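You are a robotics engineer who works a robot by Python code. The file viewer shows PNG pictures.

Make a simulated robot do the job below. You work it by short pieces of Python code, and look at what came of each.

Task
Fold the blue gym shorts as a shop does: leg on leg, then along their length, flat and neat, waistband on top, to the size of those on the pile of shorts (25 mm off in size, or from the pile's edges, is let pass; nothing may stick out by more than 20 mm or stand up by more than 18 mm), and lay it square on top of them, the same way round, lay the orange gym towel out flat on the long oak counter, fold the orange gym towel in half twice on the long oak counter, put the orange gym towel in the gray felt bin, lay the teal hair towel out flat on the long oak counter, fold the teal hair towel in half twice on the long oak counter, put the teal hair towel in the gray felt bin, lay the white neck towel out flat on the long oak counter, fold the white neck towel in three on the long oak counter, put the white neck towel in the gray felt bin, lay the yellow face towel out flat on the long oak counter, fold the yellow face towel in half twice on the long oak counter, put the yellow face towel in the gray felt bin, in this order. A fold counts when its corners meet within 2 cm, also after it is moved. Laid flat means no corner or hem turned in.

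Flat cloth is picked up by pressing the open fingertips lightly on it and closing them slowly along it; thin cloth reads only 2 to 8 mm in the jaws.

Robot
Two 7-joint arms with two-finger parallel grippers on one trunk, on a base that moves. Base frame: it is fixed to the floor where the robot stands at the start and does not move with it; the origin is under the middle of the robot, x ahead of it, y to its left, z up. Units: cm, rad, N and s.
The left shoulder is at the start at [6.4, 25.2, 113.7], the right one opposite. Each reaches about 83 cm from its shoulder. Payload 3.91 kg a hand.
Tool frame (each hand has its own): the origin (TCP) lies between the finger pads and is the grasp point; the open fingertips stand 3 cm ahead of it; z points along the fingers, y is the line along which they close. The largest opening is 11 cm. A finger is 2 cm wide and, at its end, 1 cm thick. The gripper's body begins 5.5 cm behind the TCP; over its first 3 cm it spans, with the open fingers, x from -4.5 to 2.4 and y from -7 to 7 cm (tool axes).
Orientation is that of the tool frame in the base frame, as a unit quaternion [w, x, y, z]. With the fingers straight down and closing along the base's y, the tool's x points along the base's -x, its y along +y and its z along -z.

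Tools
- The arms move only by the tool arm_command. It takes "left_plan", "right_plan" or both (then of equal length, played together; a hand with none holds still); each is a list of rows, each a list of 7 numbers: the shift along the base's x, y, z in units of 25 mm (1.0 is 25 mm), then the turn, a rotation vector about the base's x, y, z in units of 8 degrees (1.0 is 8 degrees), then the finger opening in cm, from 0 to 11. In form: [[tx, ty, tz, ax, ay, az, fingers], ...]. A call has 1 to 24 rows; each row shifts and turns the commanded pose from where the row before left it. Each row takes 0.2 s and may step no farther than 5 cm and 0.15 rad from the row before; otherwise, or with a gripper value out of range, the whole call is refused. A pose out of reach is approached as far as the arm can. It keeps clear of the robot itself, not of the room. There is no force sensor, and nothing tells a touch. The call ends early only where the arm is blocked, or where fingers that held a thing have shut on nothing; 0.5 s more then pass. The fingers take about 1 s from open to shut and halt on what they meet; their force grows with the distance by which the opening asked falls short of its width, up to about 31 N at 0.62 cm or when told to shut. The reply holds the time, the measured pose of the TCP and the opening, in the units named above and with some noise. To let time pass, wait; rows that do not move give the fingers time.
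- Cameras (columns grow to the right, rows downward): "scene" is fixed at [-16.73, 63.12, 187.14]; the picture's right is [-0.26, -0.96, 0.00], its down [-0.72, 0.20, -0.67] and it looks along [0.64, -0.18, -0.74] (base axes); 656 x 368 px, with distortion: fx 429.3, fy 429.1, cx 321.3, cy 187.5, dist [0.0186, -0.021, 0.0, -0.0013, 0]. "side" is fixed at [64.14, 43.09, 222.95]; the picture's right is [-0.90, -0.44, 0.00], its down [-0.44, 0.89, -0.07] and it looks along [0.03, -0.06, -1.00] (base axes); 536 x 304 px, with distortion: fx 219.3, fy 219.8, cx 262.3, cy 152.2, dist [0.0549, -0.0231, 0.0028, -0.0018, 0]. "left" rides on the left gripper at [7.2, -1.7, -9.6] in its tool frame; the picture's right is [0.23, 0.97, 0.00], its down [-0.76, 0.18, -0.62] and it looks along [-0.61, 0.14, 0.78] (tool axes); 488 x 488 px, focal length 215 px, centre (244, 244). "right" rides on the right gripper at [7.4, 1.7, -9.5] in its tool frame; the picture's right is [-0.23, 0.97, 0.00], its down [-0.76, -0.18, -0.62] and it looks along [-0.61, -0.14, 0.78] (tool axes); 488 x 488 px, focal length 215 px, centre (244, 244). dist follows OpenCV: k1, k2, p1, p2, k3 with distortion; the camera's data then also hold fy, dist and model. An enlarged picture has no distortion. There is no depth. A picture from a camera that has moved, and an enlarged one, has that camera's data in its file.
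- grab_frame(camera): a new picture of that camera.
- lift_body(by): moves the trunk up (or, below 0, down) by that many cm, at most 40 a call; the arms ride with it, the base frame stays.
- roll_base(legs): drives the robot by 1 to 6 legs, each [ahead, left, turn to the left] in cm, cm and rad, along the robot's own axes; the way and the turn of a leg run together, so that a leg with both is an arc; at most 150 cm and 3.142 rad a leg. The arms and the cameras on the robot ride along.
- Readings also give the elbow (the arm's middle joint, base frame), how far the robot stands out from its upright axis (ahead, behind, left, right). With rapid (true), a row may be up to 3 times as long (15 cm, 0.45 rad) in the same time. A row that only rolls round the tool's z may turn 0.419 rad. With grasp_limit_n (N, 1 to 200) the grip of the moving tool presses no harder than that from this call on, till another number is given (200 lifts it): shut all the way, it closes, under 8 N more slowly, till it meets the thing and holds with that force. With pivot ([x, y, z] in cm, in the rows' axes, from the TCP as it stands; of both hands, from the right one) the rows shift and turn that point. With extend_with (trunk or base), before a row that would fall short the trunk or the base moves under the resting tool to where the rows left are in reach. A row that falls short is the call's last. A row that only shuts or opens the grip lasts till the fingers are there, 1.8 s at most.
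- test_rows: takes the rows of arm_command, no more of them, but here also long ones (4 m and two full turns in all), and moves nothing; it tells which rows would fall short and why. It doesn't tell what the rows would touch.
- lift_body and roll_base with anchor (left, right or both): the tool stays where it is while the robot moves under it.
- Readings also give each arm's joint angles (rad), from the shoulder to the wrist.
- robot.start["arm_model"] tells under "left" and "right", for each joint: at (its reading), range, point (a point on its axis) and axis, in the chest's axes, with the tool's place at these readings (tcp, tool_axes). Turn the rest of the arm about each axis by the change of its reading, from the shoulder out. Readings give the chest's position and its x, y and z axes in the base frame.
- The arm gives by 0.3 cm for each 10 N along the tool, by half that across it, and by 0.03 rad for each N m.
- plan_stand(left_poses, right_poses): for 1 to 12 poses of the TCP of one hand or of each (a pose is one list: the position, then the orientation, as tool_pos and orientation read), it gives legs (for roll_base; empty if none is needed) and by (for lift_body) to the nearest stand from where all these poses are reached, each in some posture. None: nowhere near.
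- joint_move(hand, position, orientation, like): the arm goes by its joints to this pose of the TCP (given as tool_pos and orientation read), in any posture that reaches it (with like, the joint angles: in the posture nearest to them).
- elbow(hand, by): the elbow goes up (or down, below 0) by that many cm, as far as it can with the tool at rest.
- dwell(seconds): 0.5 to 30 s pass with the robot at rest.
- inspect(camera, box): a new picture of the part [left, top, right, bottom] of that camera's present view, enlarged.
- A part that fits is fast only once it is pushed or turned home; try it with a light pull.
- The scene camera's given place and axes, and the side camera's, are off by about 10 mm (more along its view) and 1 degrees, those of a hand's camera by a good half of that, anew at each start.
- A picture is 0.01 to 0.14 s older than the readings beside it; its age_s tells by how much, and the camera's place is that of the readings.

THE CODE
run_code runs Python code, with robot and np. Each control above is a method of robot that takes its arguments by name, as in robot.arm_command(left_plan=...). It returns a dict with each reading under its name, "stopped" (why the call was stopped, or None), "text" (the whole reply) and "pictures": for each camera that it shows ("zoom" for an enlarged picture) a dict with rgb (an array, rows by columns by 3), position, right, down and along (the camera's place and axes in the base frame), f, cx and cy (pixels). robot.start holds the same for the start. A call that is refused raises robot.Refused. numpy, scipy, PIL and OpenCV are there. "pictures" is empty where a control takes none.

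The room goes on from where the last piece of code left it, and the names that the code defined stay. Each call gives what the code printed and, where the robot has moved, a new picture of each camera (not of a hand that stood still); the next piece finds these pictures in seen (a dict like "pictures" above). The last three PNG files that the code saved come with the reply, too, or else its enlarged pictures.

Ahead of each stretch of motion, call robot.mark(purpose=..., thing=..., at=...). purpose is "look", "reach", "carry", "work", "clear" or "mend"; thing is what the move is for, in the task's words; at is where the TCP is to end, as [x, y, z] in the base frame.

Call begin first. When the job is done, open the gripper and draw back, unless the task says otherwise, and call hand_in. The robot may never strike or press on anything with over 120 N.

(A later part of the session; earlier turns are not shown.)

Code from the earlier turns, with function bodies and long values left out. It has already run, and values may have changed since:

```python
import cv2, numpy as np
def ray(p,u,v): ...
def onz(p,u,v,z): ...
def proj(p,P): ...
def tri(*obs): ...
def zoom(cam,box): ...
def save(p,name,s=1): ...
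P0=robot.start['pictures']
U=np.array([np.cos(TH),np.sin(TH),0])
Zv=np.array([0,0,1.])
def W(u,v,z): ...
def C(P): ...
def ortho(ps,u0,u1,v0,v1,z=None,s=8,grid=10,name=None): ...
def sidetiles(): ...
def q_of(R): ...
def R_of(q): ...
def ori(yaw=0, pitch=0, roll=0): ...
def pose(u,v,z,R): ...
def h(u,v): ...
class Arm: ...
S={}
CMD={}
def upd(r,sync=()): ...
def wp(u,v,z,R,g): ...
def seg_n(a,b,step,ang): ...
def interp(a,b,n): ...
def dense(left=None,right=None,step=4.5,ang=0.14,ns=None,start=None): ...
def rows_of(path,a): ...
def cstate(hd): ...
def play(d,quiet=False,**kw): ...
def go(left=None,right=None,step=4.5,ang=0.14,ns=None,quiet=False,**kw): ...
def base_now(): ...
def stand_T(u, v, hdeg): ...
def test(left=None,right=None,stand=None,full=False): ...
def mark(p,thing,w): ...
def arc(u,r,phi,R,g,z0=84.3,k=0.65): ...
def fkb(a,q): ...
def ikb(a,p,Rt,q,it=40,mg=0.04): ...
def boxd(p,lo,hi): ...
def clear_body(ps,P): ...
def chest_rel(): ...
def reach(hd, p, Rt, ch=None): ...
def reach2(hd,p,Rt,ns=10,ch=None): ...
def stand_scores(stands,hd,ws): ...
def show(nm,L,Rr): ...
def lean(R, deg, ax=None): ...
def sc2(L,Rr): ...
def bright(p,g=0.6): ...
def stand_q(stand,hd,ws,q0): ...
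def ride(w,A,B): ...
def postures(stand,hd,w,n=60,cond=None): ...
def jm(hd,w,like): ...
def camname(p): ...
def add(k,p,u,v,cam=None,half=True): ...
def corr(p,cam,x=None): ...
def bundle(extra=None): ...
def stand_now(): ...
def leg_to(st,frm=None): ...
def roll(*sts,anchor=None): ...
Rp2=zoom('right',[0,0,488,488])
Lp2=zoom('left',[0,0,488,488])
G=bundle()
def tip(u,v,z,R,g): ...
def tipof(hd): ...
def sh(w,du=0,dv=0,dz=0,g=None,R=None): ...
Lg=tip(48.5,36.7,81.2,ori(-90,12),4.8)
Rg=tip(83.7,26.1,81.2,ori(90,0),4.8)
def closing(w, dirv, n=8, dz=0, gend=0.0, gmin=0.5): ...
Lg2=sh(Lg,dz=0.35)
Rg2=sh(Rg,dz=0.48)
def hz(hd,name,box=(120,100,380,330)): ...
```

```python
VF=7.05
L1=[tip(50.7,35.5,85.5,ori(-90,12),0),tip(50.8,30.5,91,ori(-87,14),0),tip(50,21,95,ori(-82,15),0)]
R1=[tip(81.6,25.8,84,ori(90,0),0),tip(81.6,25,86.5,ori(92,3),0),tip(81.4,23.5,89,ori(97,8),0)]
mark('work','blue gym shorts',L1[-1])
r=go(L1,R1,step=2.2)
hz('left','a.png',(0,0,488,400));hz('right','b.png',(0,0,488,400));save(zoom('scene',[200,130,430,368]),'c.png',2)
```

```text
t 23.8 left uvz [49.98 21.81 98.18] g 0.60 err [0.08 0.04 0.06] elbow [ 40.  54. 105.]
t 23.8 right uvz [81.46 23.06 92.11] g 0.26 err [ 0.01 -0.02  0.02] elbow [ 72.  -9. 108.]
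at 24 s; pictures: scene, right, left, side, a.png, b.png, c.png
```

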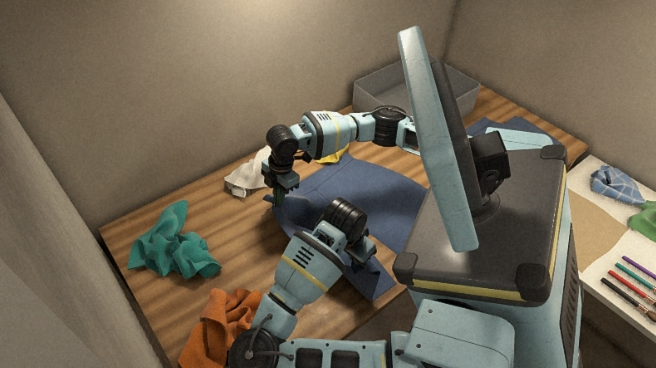

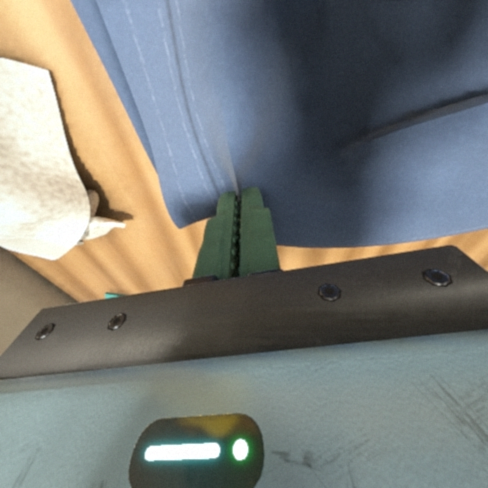

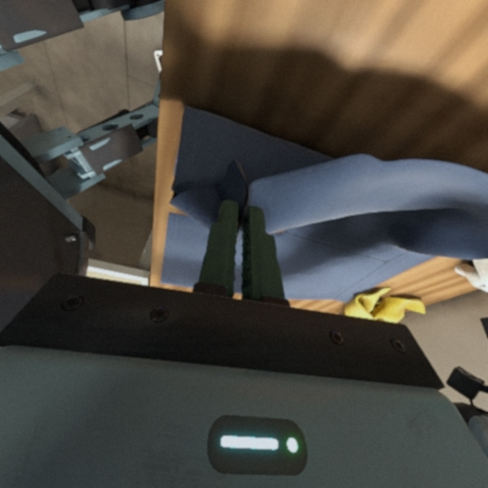

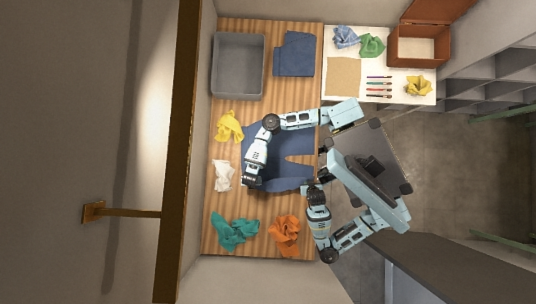

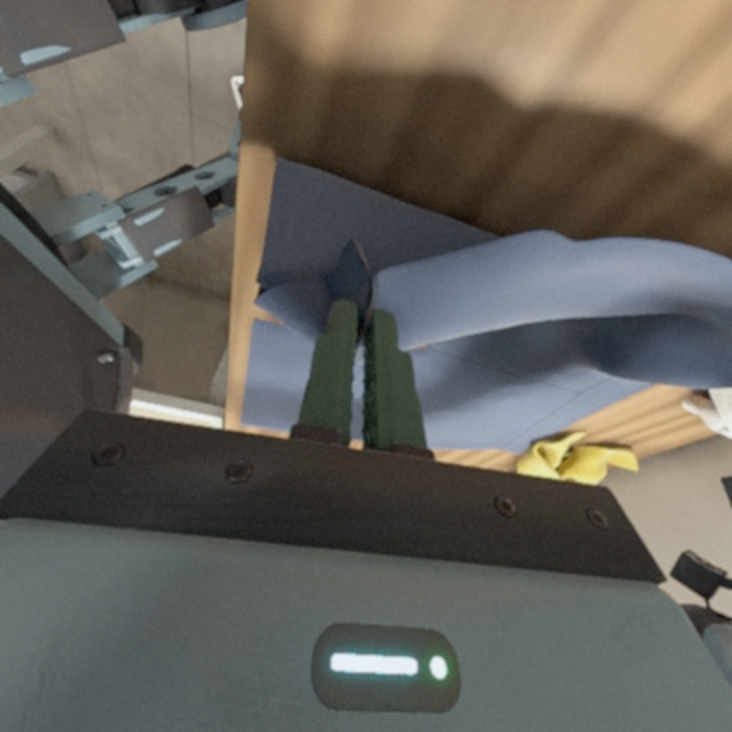

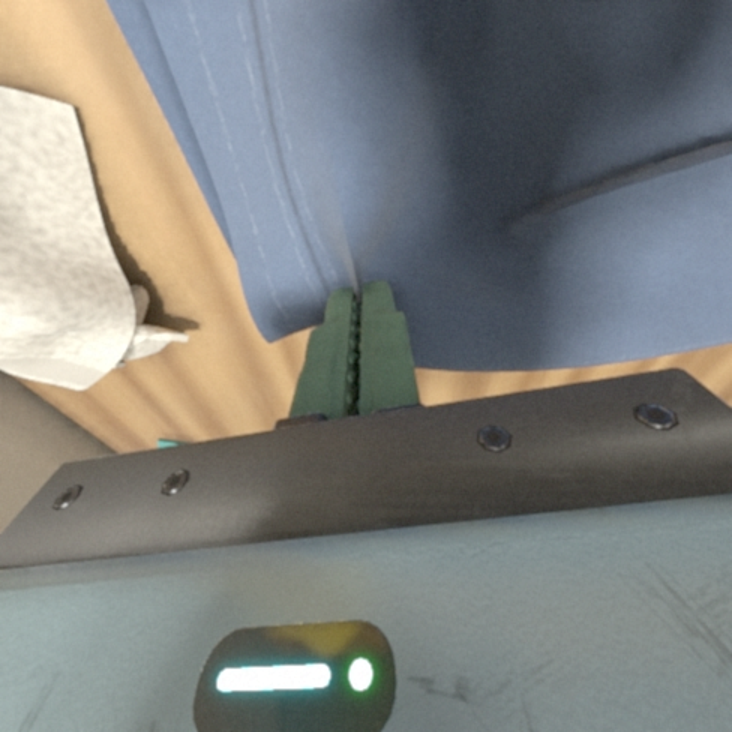

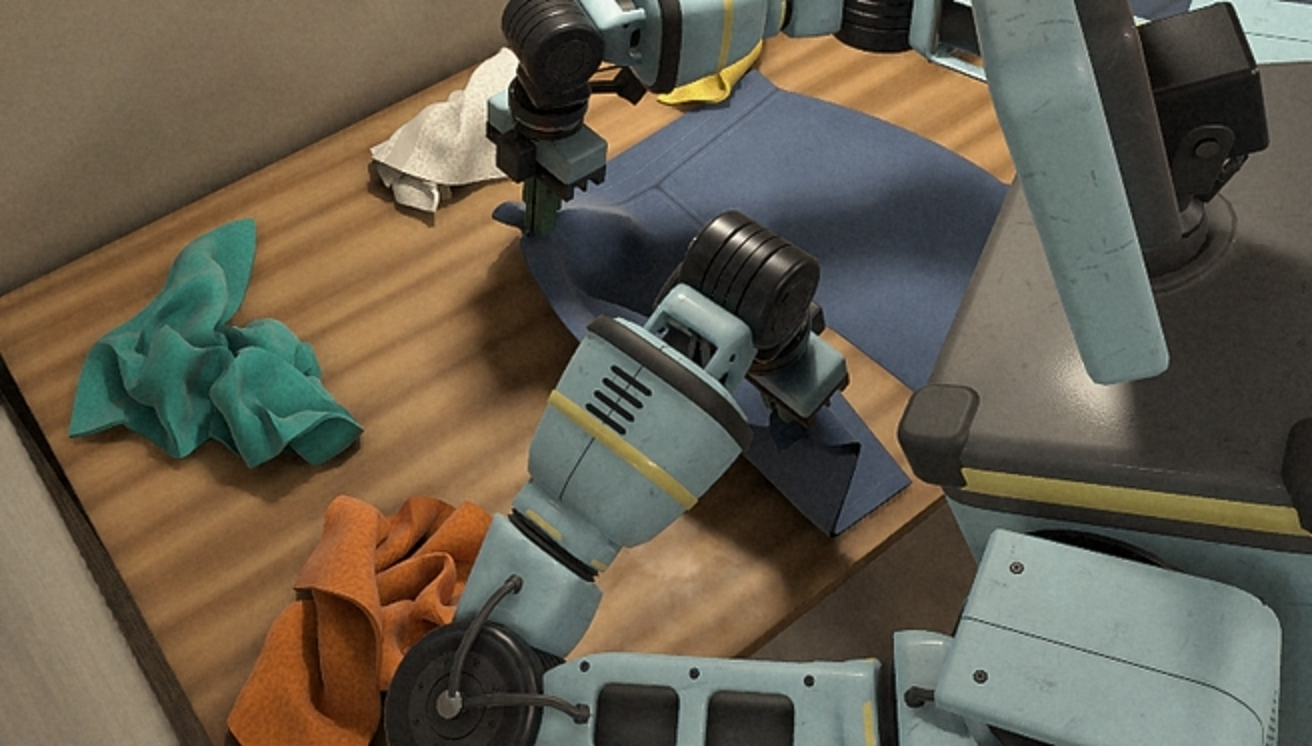

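```python
A_=stand_now();B_=(20.5,-8.5,8)
print(C(ride(CMD['left'],A_,B_)[0]),C(ride(CMD['right'],A_,B_)[0]))
mark('work','blue gym shorts',ride(CMD['left'],A_,B_))
r=roll(B_)
hz('left','a.png',(0,0,488,400));hz('right','b.png',(0,0,488,400));save(zoom('scene',[230,100,480,330]),'c.png',2)
```

```text
[51.2835853  -1.95595067 98.11777367] [ 81.65988288 -10.6151202   92.08910134]
t 26.4 None stand (np.float64(20.19), np.float64(-8.79), np.float64(7.74)) chest [ 25.   -8.  114.6]
left uvz [51.42 -1.98 98.13] g 0.60 err [0. 0. 0.] elbow [ 52.  32. 105.]
right uvz [ 81.69 -10.71  92.11] g 0.26 err [0. 0. 0.] elbow [ 63. -38. 108.]
at 26 s; pictures: scene, right, left, side, a.png, b.png, c.png
```

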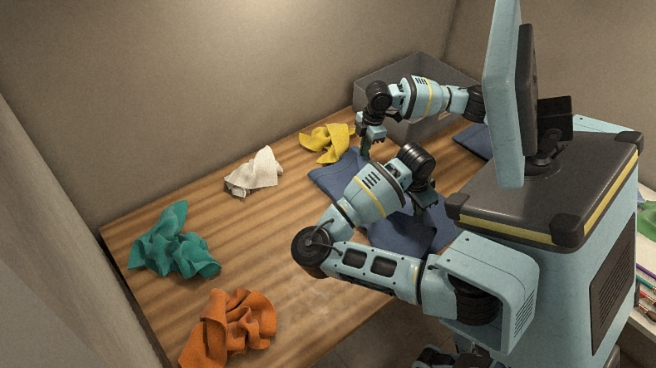

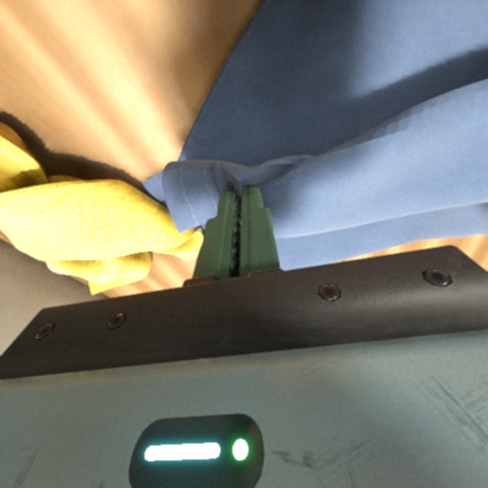

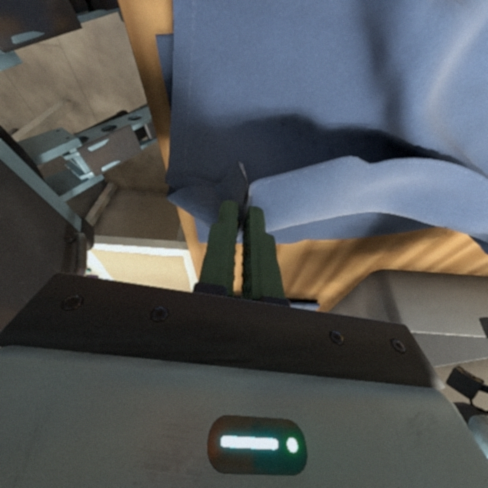

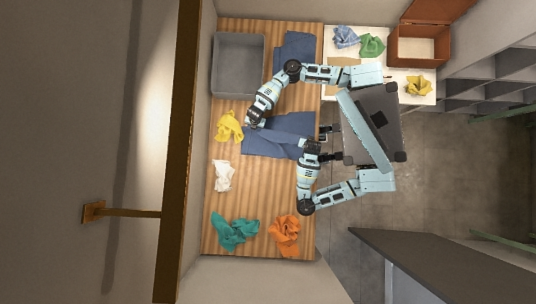

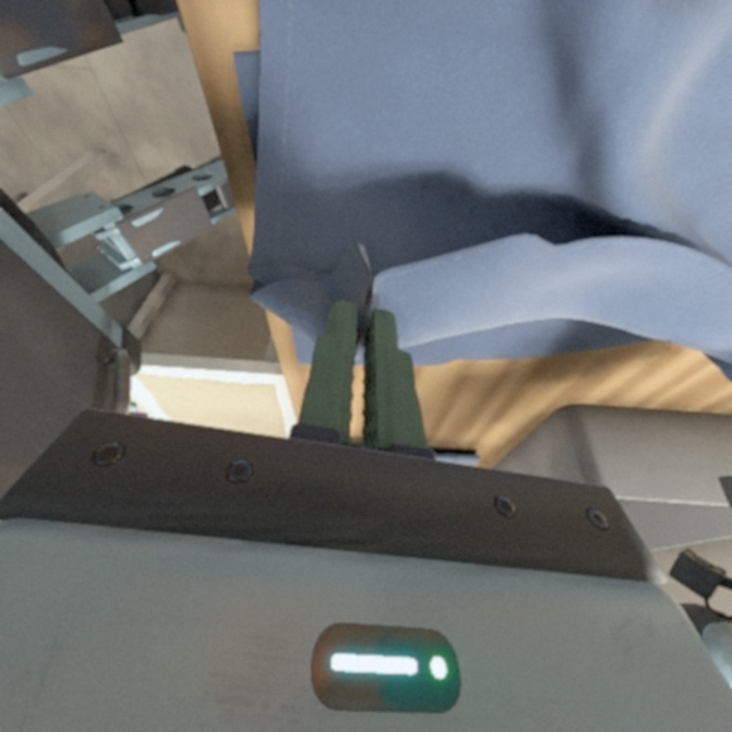

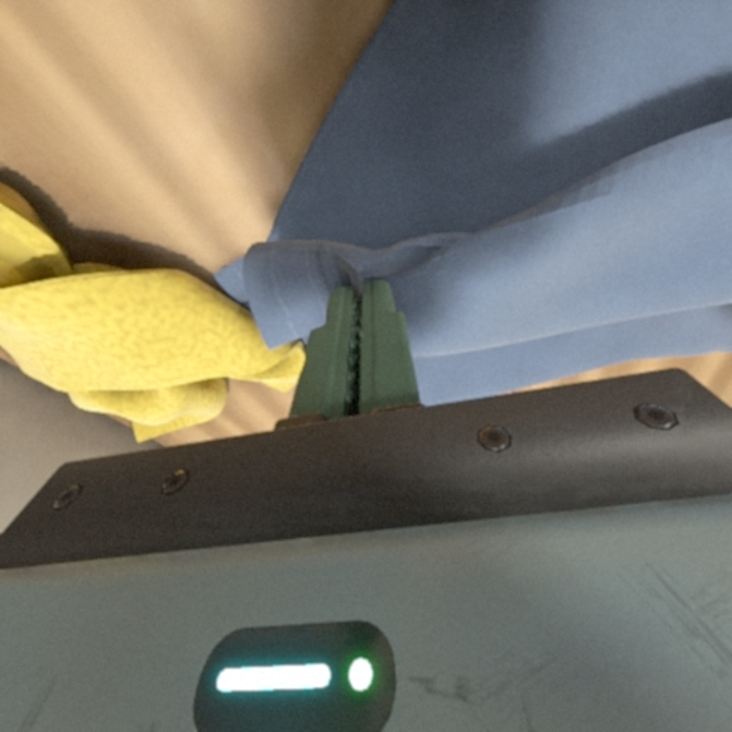

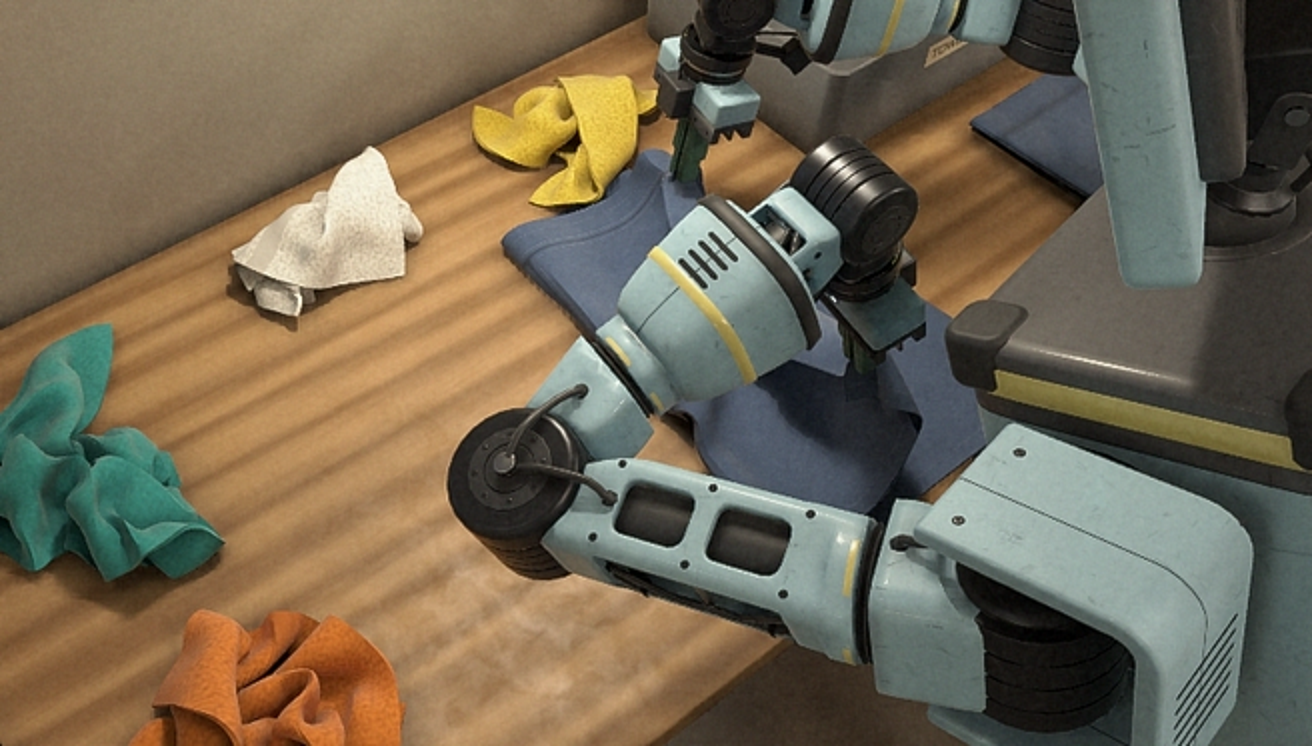

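```python
def sideview(u0,u1,v0,v1,name='a.png',z=81.9,s=None,grid=5):
    cs=proj(P0['side'],np.array([W(u,v,z) for u in(u0,u1) for v in(v0,v1)]))
    x0,y0=cs.min(0);x1,y1=cs.max(0)
    n=max(1,int(np.ceil((y1-y0)/60)));tiles=[]
    for i in range(n):
        b=[int(max(0,x0-2)),int(max(0,y0+(y1-y0)*i/n-2)),int(min(536,x1+3)),int(min(304,y0+(y1-y0)*(i+1)/n+3))]
        tiles.append(corr(zoom('side',b),'side'))
    s=s or min(22,1100/(v1-v0),900/(u1-u0))
    global LASTV; LASTV=dict(u1=u1,v1=v1,s=s,tiles=tiles,z=z)
    LASTV['img']=ortho(tiles,u0,u1,v0,v1,z=z,s=s,grid=grid,name=name); return tiles
sideview(36,100,-32,24)
Lr=tip(50.7,-23.2,83.5,ori(-90,-45),0);Rr=tip(81.6,-12.5,83.5,ori(90,52),0)
for st_ in[(19,-9,-5),(19,-9,-12),(19,-9,-20),(20,-9,-27)]:
    print(st_,test([tip(50.7,-14,92,ori(-90,0),0),Lr],[tip(81.6,-11,87,ori(90,45),0),Rr],st_))
```

```text
(19, -9, -5) left hand would fall short: row 2 (row 2: the arm would meet the robot's body; short by 6.0 cm and 0.332 rad; no clear posture reaches the last pose from here; it does wi
(19, -9, -12) left hand would fall short: row 2 (row 2: the arm would meet the other arm; short by 6.3 cm and 0.349 rad; no clear posture reaches the last pose from here; it does with 
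(19, -9, -20) left hand would fall short: row 2 (row 2: the arm would meet the other arm; short by 8.8 cm and 0.471 rad; no clear posture reaches the last pose from here; it does with  | right hand would fall short: row 1, 2 (row 1: the arm would meet the robot's body; short by 3.2 cm and 0.105 rad; the last pose is in reach with the trunk moved by -10.0 
(20, -9, -27) left hand would fall short: row 2 (row 2: the arm would meet the other arm; short by 6.7 cm and 0.367 rad; another posture of the arm reaches the last pose; with extend_w | right hand would fall short: row 1, 2 (row 1: the arm would meet the robot's body; short by 7.5 cm and 0.209 rad; no clear posture reaches the last pose from here; it doe
at 26 s; pictures: scene, side, a.png
```

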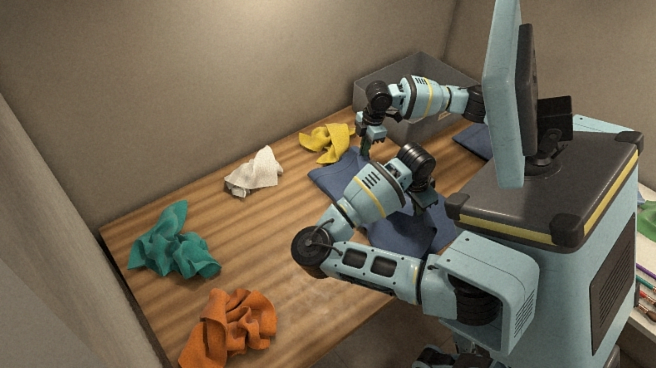

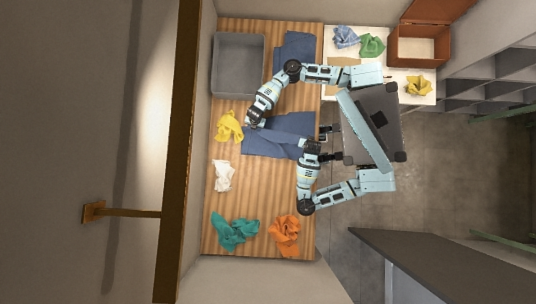

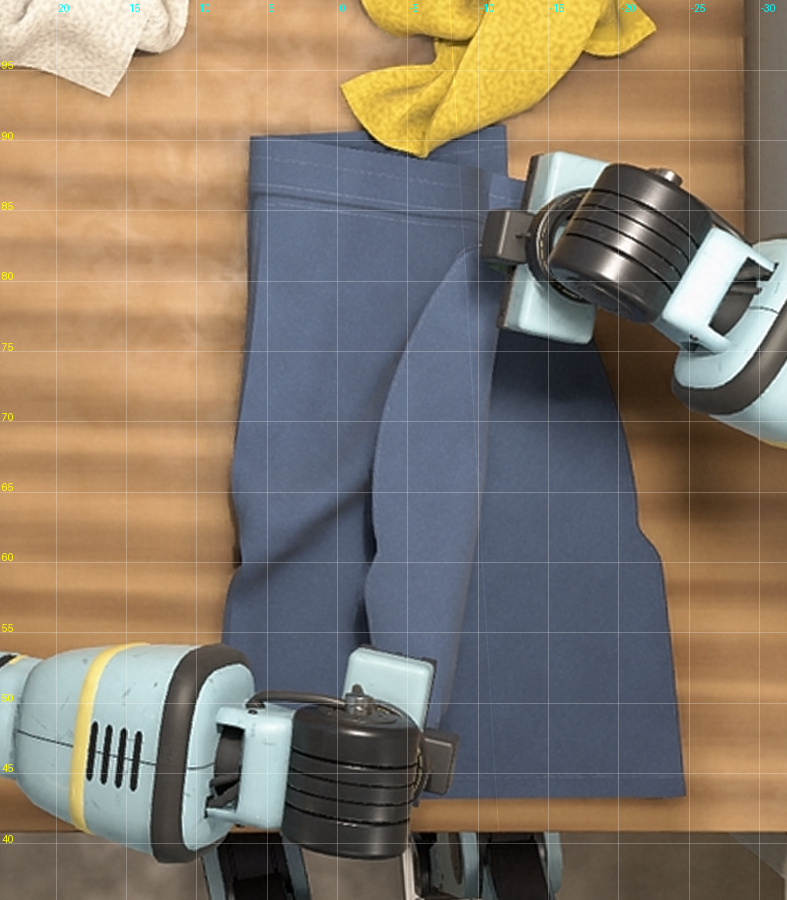

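```python
Rr=tip(81.9,-10.4,85.0,ori(90,50),0)
Lm=tip(51.3,-8,94,ori(-85,6),0)
mark('work','blue gym shorts',Rr)
r=go([Lm],[Rr],step=2.2,ang=0.11)
A_=stand_now();B_=(19,-9,-9)
print(C(ride(CMD['left'],A_,B_)[0]))
for tl in(-15,-25,-32):
    print(tl,test([tip(50.7,-20.5,84,ori(-90,tl),0)],[Rr],B_))
hz('right','b.png',(0,0,488,400));sideview(36,100,-32,24);
```

```text
t 28.4 left uvz [51.31 -7.66 97.06] g 0.60 err [ 0.04  0.03 -0.01] elbow [ 56.  24. 108.]
t 28.4 right uvz [ 81.91 -12.76  87.54] g 0.26 err [ 0.01 -0.06 -0.04] elbow [ 57. -46.  99.]
[ 49.09829472 -16.88076768  97.07241488]
-15 every row is in reach
-25 left hand would fall short: row 1 (row 1: the arm would meet the other arm; short by 0.7 cm and 0.035 rad; another posture of the arm reaches the last pose; with extend_w
-32 every row is in reach
at 28 s; pictures: scene, right, left, side, b.png, a.png
```

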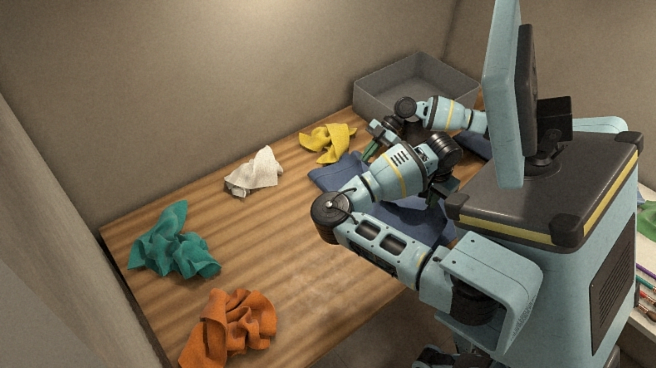

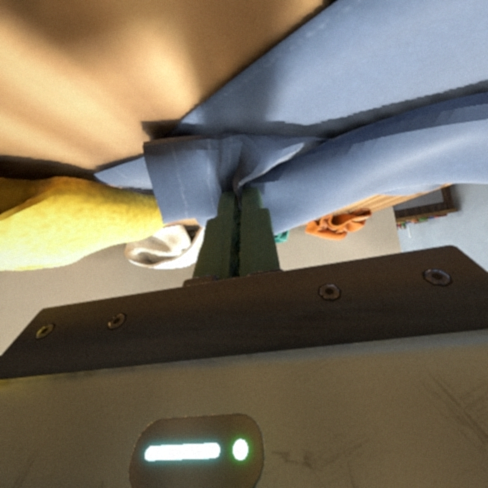

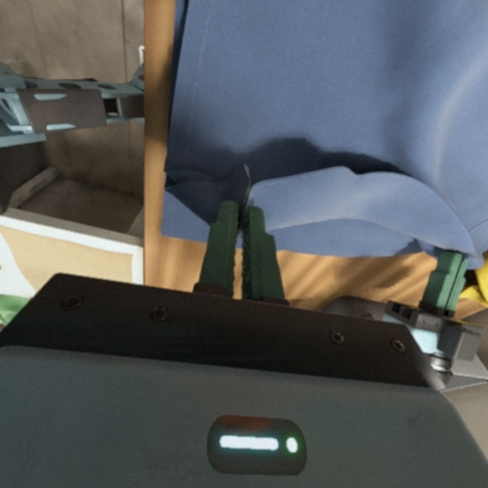

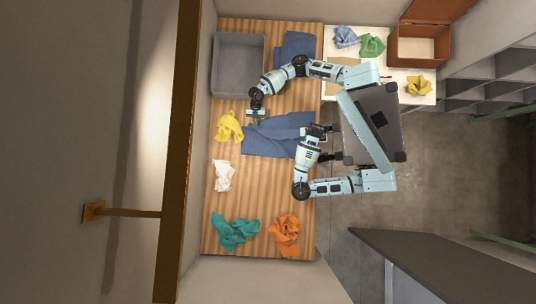

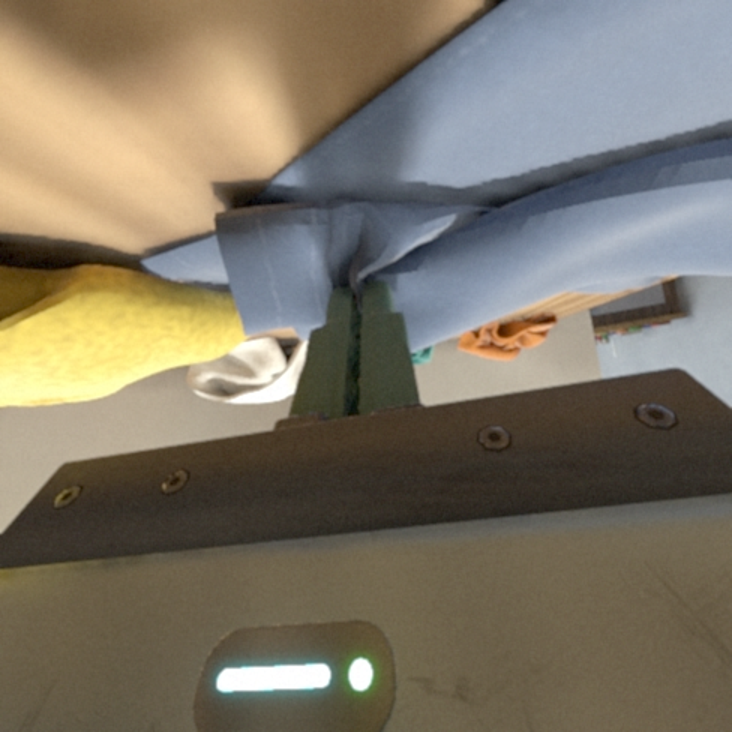

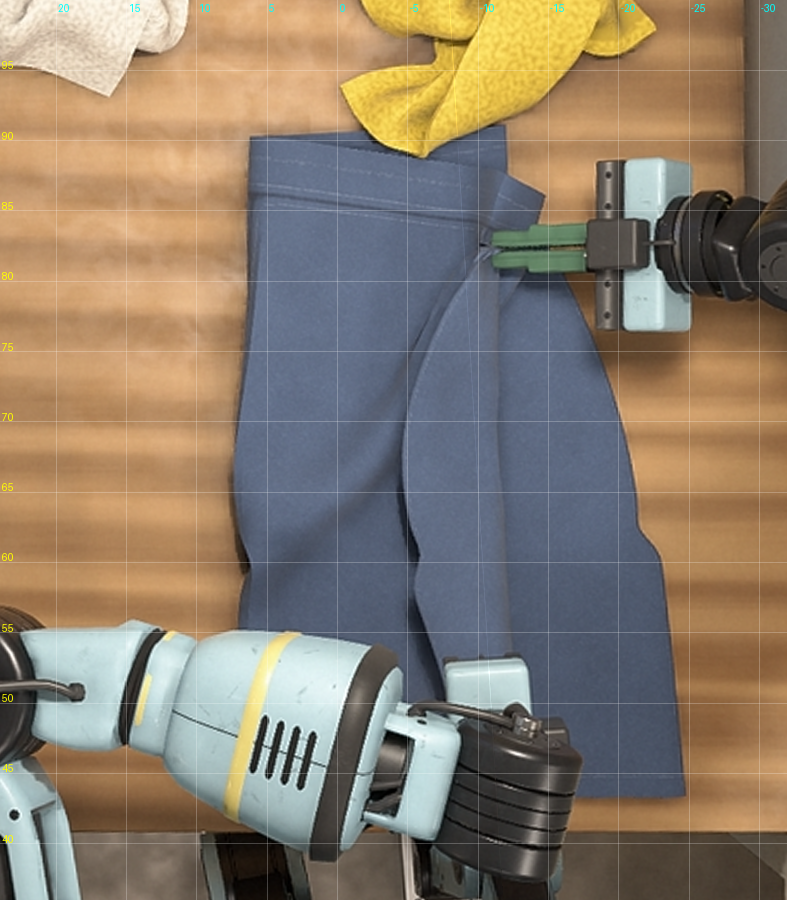

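```python
mark('work','blue gym shorts',tip(51,-20.5,85,ori(-90,-30),0))
r=roll((19,-9,-9),anchor='both')
Lp=[tip(51.4,-15,90.5,ori(-90,-12),0),tip(51.3,-20,85.5,ori(-90,-30),0)]
print(test(Lp,None,full=True))
```

```text
t 31.5 None stand (np.float64(19.49), np.float64(-8.99), np.float64(-8.88)) chest [ 23.9  -9.5 114.6]
left uvz [51.3  -7.53 97.07] g 0.60 err [0. 0. 0.] elbow [ 62.  22. 108.]
right uvz [ 81.98 -12.44  87.61] g 0.26 err [0. 0. 0.] elbow [ 53. -37. 102.]
left hand would fall short: row 2 (row 2: the arm would meet the other arm; short by 1.2 cm and 0.052 rad; the last pose is in reach with the trunk moved by -5.0 cm; with extend_with the robot looks for a place from which the rows are in reach)
at 32 s; pictures: scene, right, side
```

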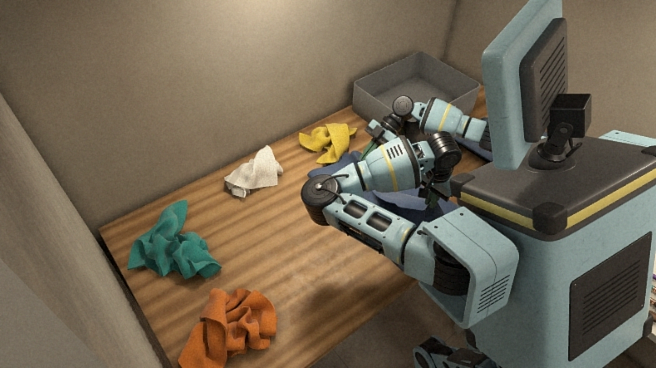

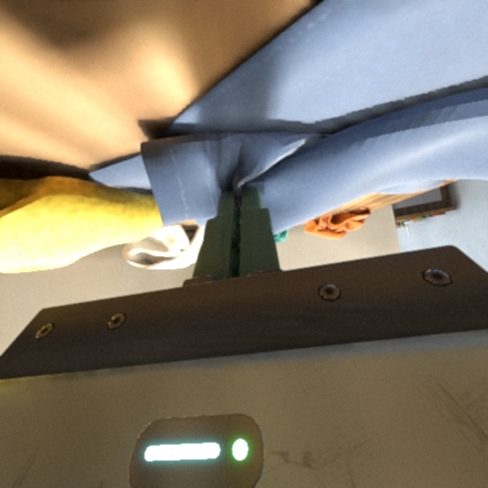

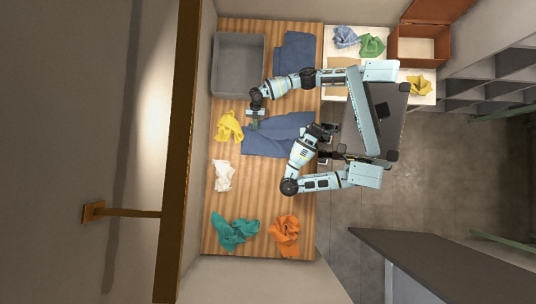

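```python
for tl in(-26,-22,-18,-12):
    Lp=[tip(51.4,-15,90.5,ori(-90,-8),0),tip(51.3,-20.3,85,ori(-90,tl),0)]
    t=test(Lp,None); print(tl,t)
    if t.startswith('every'): break
r=go(Lp,None,step=2,ang=0.1)
hz('left','b.png',(0,0,488,400));sideview(36,100,-32,24);
```

```text
-26 left hand would fall short: row 2 (row 2: the arm would meet the other arm; short by 0.8 cm and 0.035 rad; the last pose is in reach with the trunk moved by -5.0 cm; with
-22 every row is in reach
t 33.9 left uvz [ 51.33 -21.55  88.05] g 0.60 err [ 0.03 -0.13 -0.05] elbow [ 59.   1. 110.]
at 34 s; pictures: scene, left, side, b.png, a.png
```

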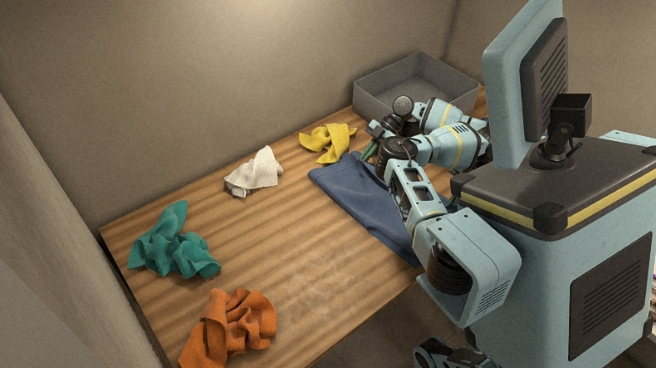

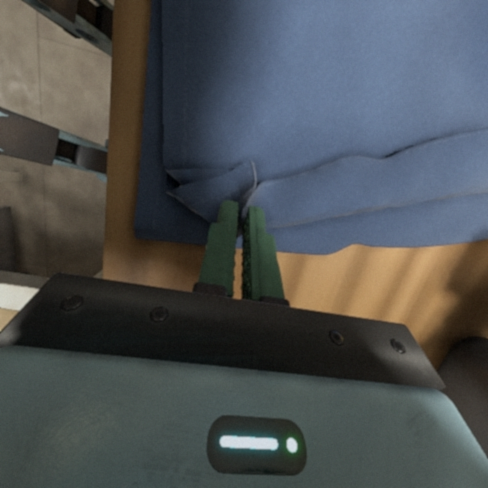

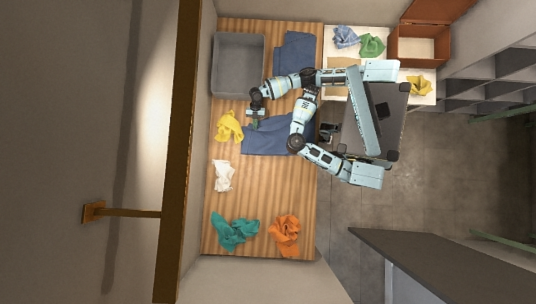

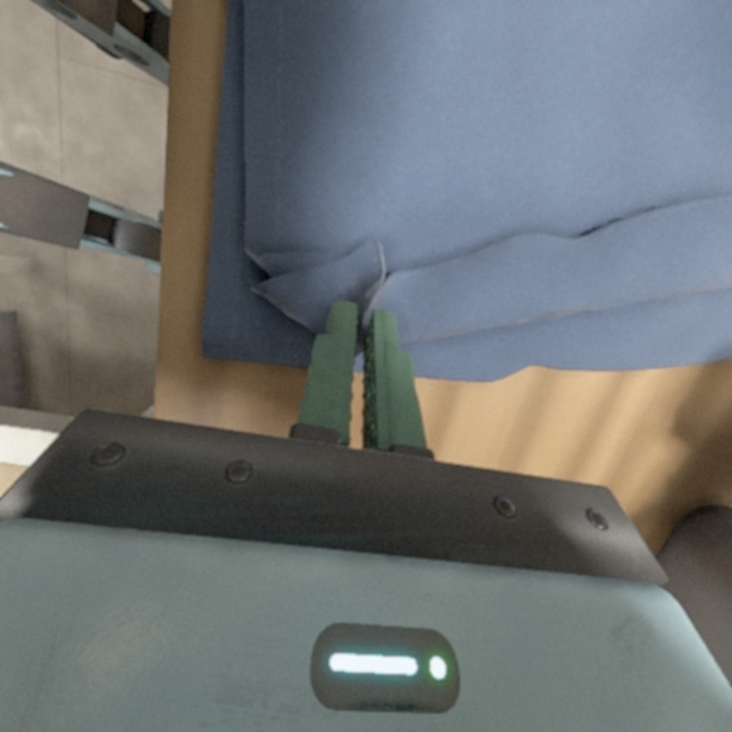

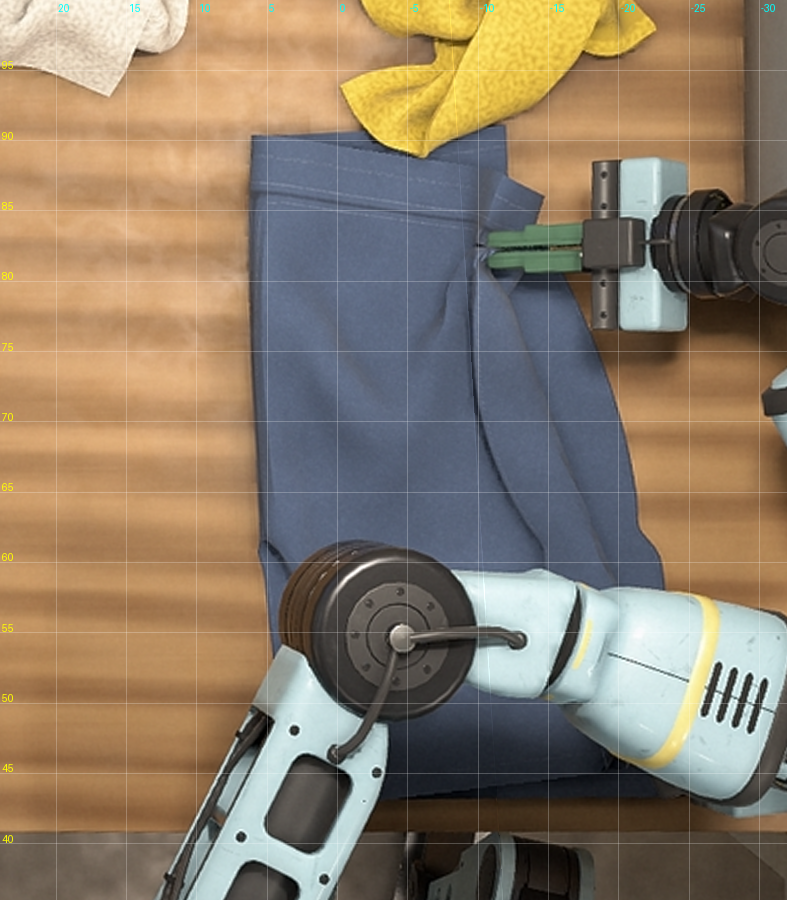

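```python
B2=stand_now();M_=(22,3,11)
Lx=[tip(51.4,-15,90.5,ori(-92,-8),0),tip(51.6,-8,95,ori(-97,8),0)]
Rx=[tip(81.8,-9.5,87,ori(88,40),0),tip(81.6,-8,89.5,ori(82,22),0)]
print(C(ride(Lx[-1],B2,M_)[0]),C(ride(Rx[-1],B2,M_)[0]))
Lback=tip(51,31,93,ori(-85,15),0)
print(test(Lx+[ride(Lback,M_,B2)],Rx))
mark('mend','blue gym shorts',Lback)
r=go(Lx,Rx,step=2.5,ang=0.12)
r=roll(M_)
r=go([Lback],None,step=2.5)
sideview(36,100,-32,40);
```

```text
[51.76674511 15.25706441 98.08910134] [80.30337328 23.95184092 92.59996717]
every row is in reach
t 37.0 left uvz [51.62 -7.66 97.97] g 0.59 err [-0.03 -0.08 -0.12] elbow [ 62.  24. 115.]
t 37.0 right uvz [81.39 -9.   92.61] g 0.26 err [-0.05  0.11  0.01] elbow [ 55. -33. 109.]
t 39.1 None stand (np.float64(22.05), np.float64(3.13), np.float64(10.83)) chest [ 26.3   4.  114.5]
left uvz [51.83 15.12 97.99] g 0.59 err [0. 0. 0.] elbow [ 51.  48. 115.]
right uvz [80.29 23.82 92.56] g 0.25 err [0. 0. 0.] elbow [ 64.  -8. 108.]
t 41.0 left uvz [50.88 31.78 96.11] g 0.59 err [-0.05  0.   -0.01] elbow [ 32.  61. 112.]
at 41 s; pictures: scene, right, left, side, a.png
```

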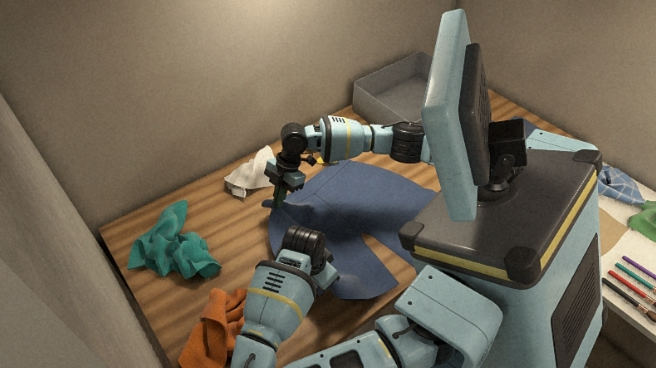

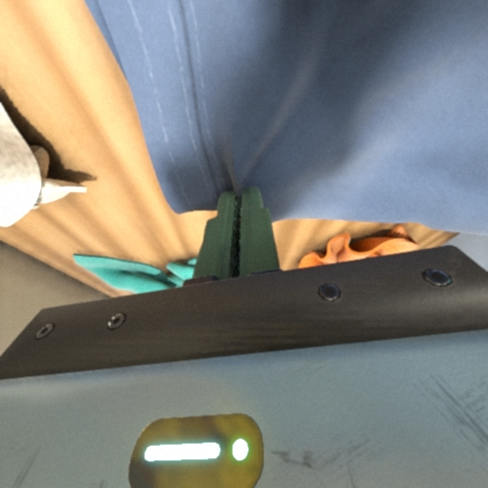

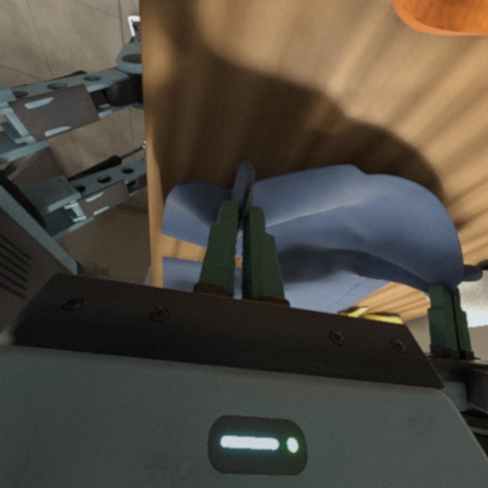

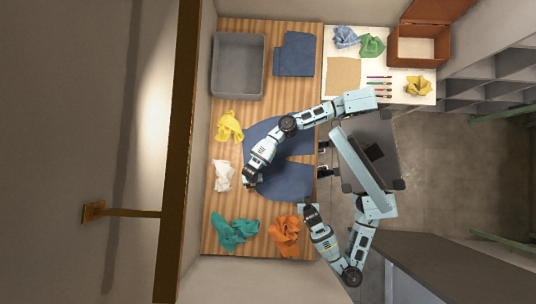

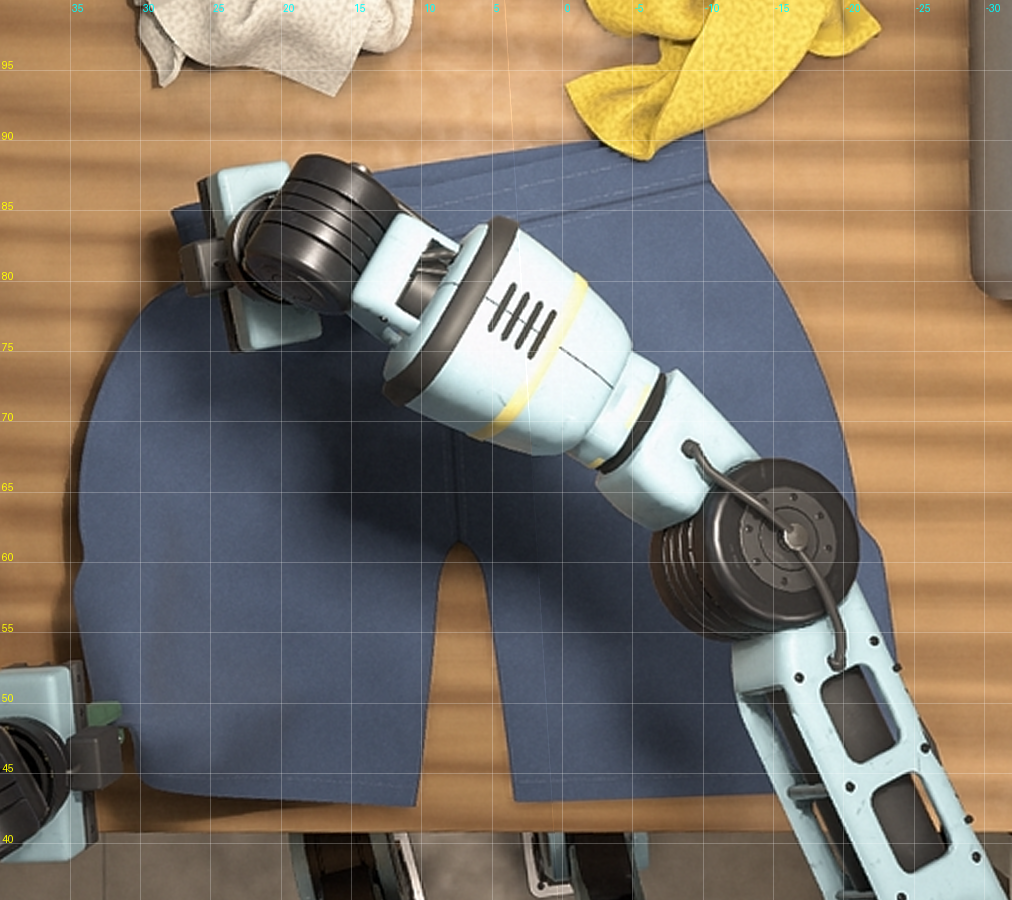

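```python
Mn=stand_now();B3=(20,-8,-4)
Lx=[tip(51.6,24,95,ori(-82,12),0),tip(51.4,15,96,ori(-78,8),0)]
Rx=[tip(81,23.5,90.5,ori(100,22),0),tip(81.3,22,91,ori(104,25),0)]
print(C(ride(Lx[-1],Mn,B3)[0]),C(ride(Rx[-1],Mn,B3)[0]))
Le=[tip(51.3,-10,92,ori(-90,-5),0),tip(51.2,-15.5,86.5,ori(-90,-18),0)]
Re=[tip(82,-5,88.5,ori(90,38),0),tip(82,-5.5,86,ori(90,48),0)]
print(test(Lx+[ride(w,B3,Mn) for w in Le],Rx+[ride(w,B3,Mn) for w in Re]))
mark('work','blue gym shorts',Le[-1])
r=go(Lx,Rx,step=2.5,ang=0.12)
r=roll(B3)
r=go(Le,Re,step=2.0,ang=0.12)
sideview(36,100,-32,24);hz('left','b.png',(0,0,488,400));save(zoom('scene',[270,120,450,280]),'c.png',2)
```

```text
[51.43564855 -3.64246852 99.08910134] [82.09234853 -6.21333717 94.07814888]
every row is in reach
t 43.6 left uvz [51.33 15.45 99.01] g 0.59 err [ 0.01  0.04 -0.08] elbow [ 50.  49. 115.]
t 43.6 right uvz [81.65 20.82 94.13] g 0.25 err [0.04 0.05 0.05] elbow [ 65. -11. 108.]
t 45.6 None stand (np.float64(19.99), np.float64(-8.26), np.float64(-4.12)) chest [ 24.5  -8.3 114.4]
left uvz [51.44 -3.78 99.  ] g 0.59 err [0. 0. 0.] elbow [ 59.  29. 115.]
right uvz [82.17 -6.46 94.08] g 0.25 err [0. 0. 0.] elbow [ 58. -33. 108.]
t 48.1 left uvz [ 51.21 -16.43  89.6 ] g 0.59 err [ 0.01  0.   -0.02] elbow [ 60.   7. 112.]
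t 48.1 right uvz [81.99 -7.78 88.67] g 0.25 err [-0.01 -0.05  0.03] elbow [ 55. -37. 101.]
at 48 s; pictures: scene, right, left, side, a.png, b.png, c.png
```

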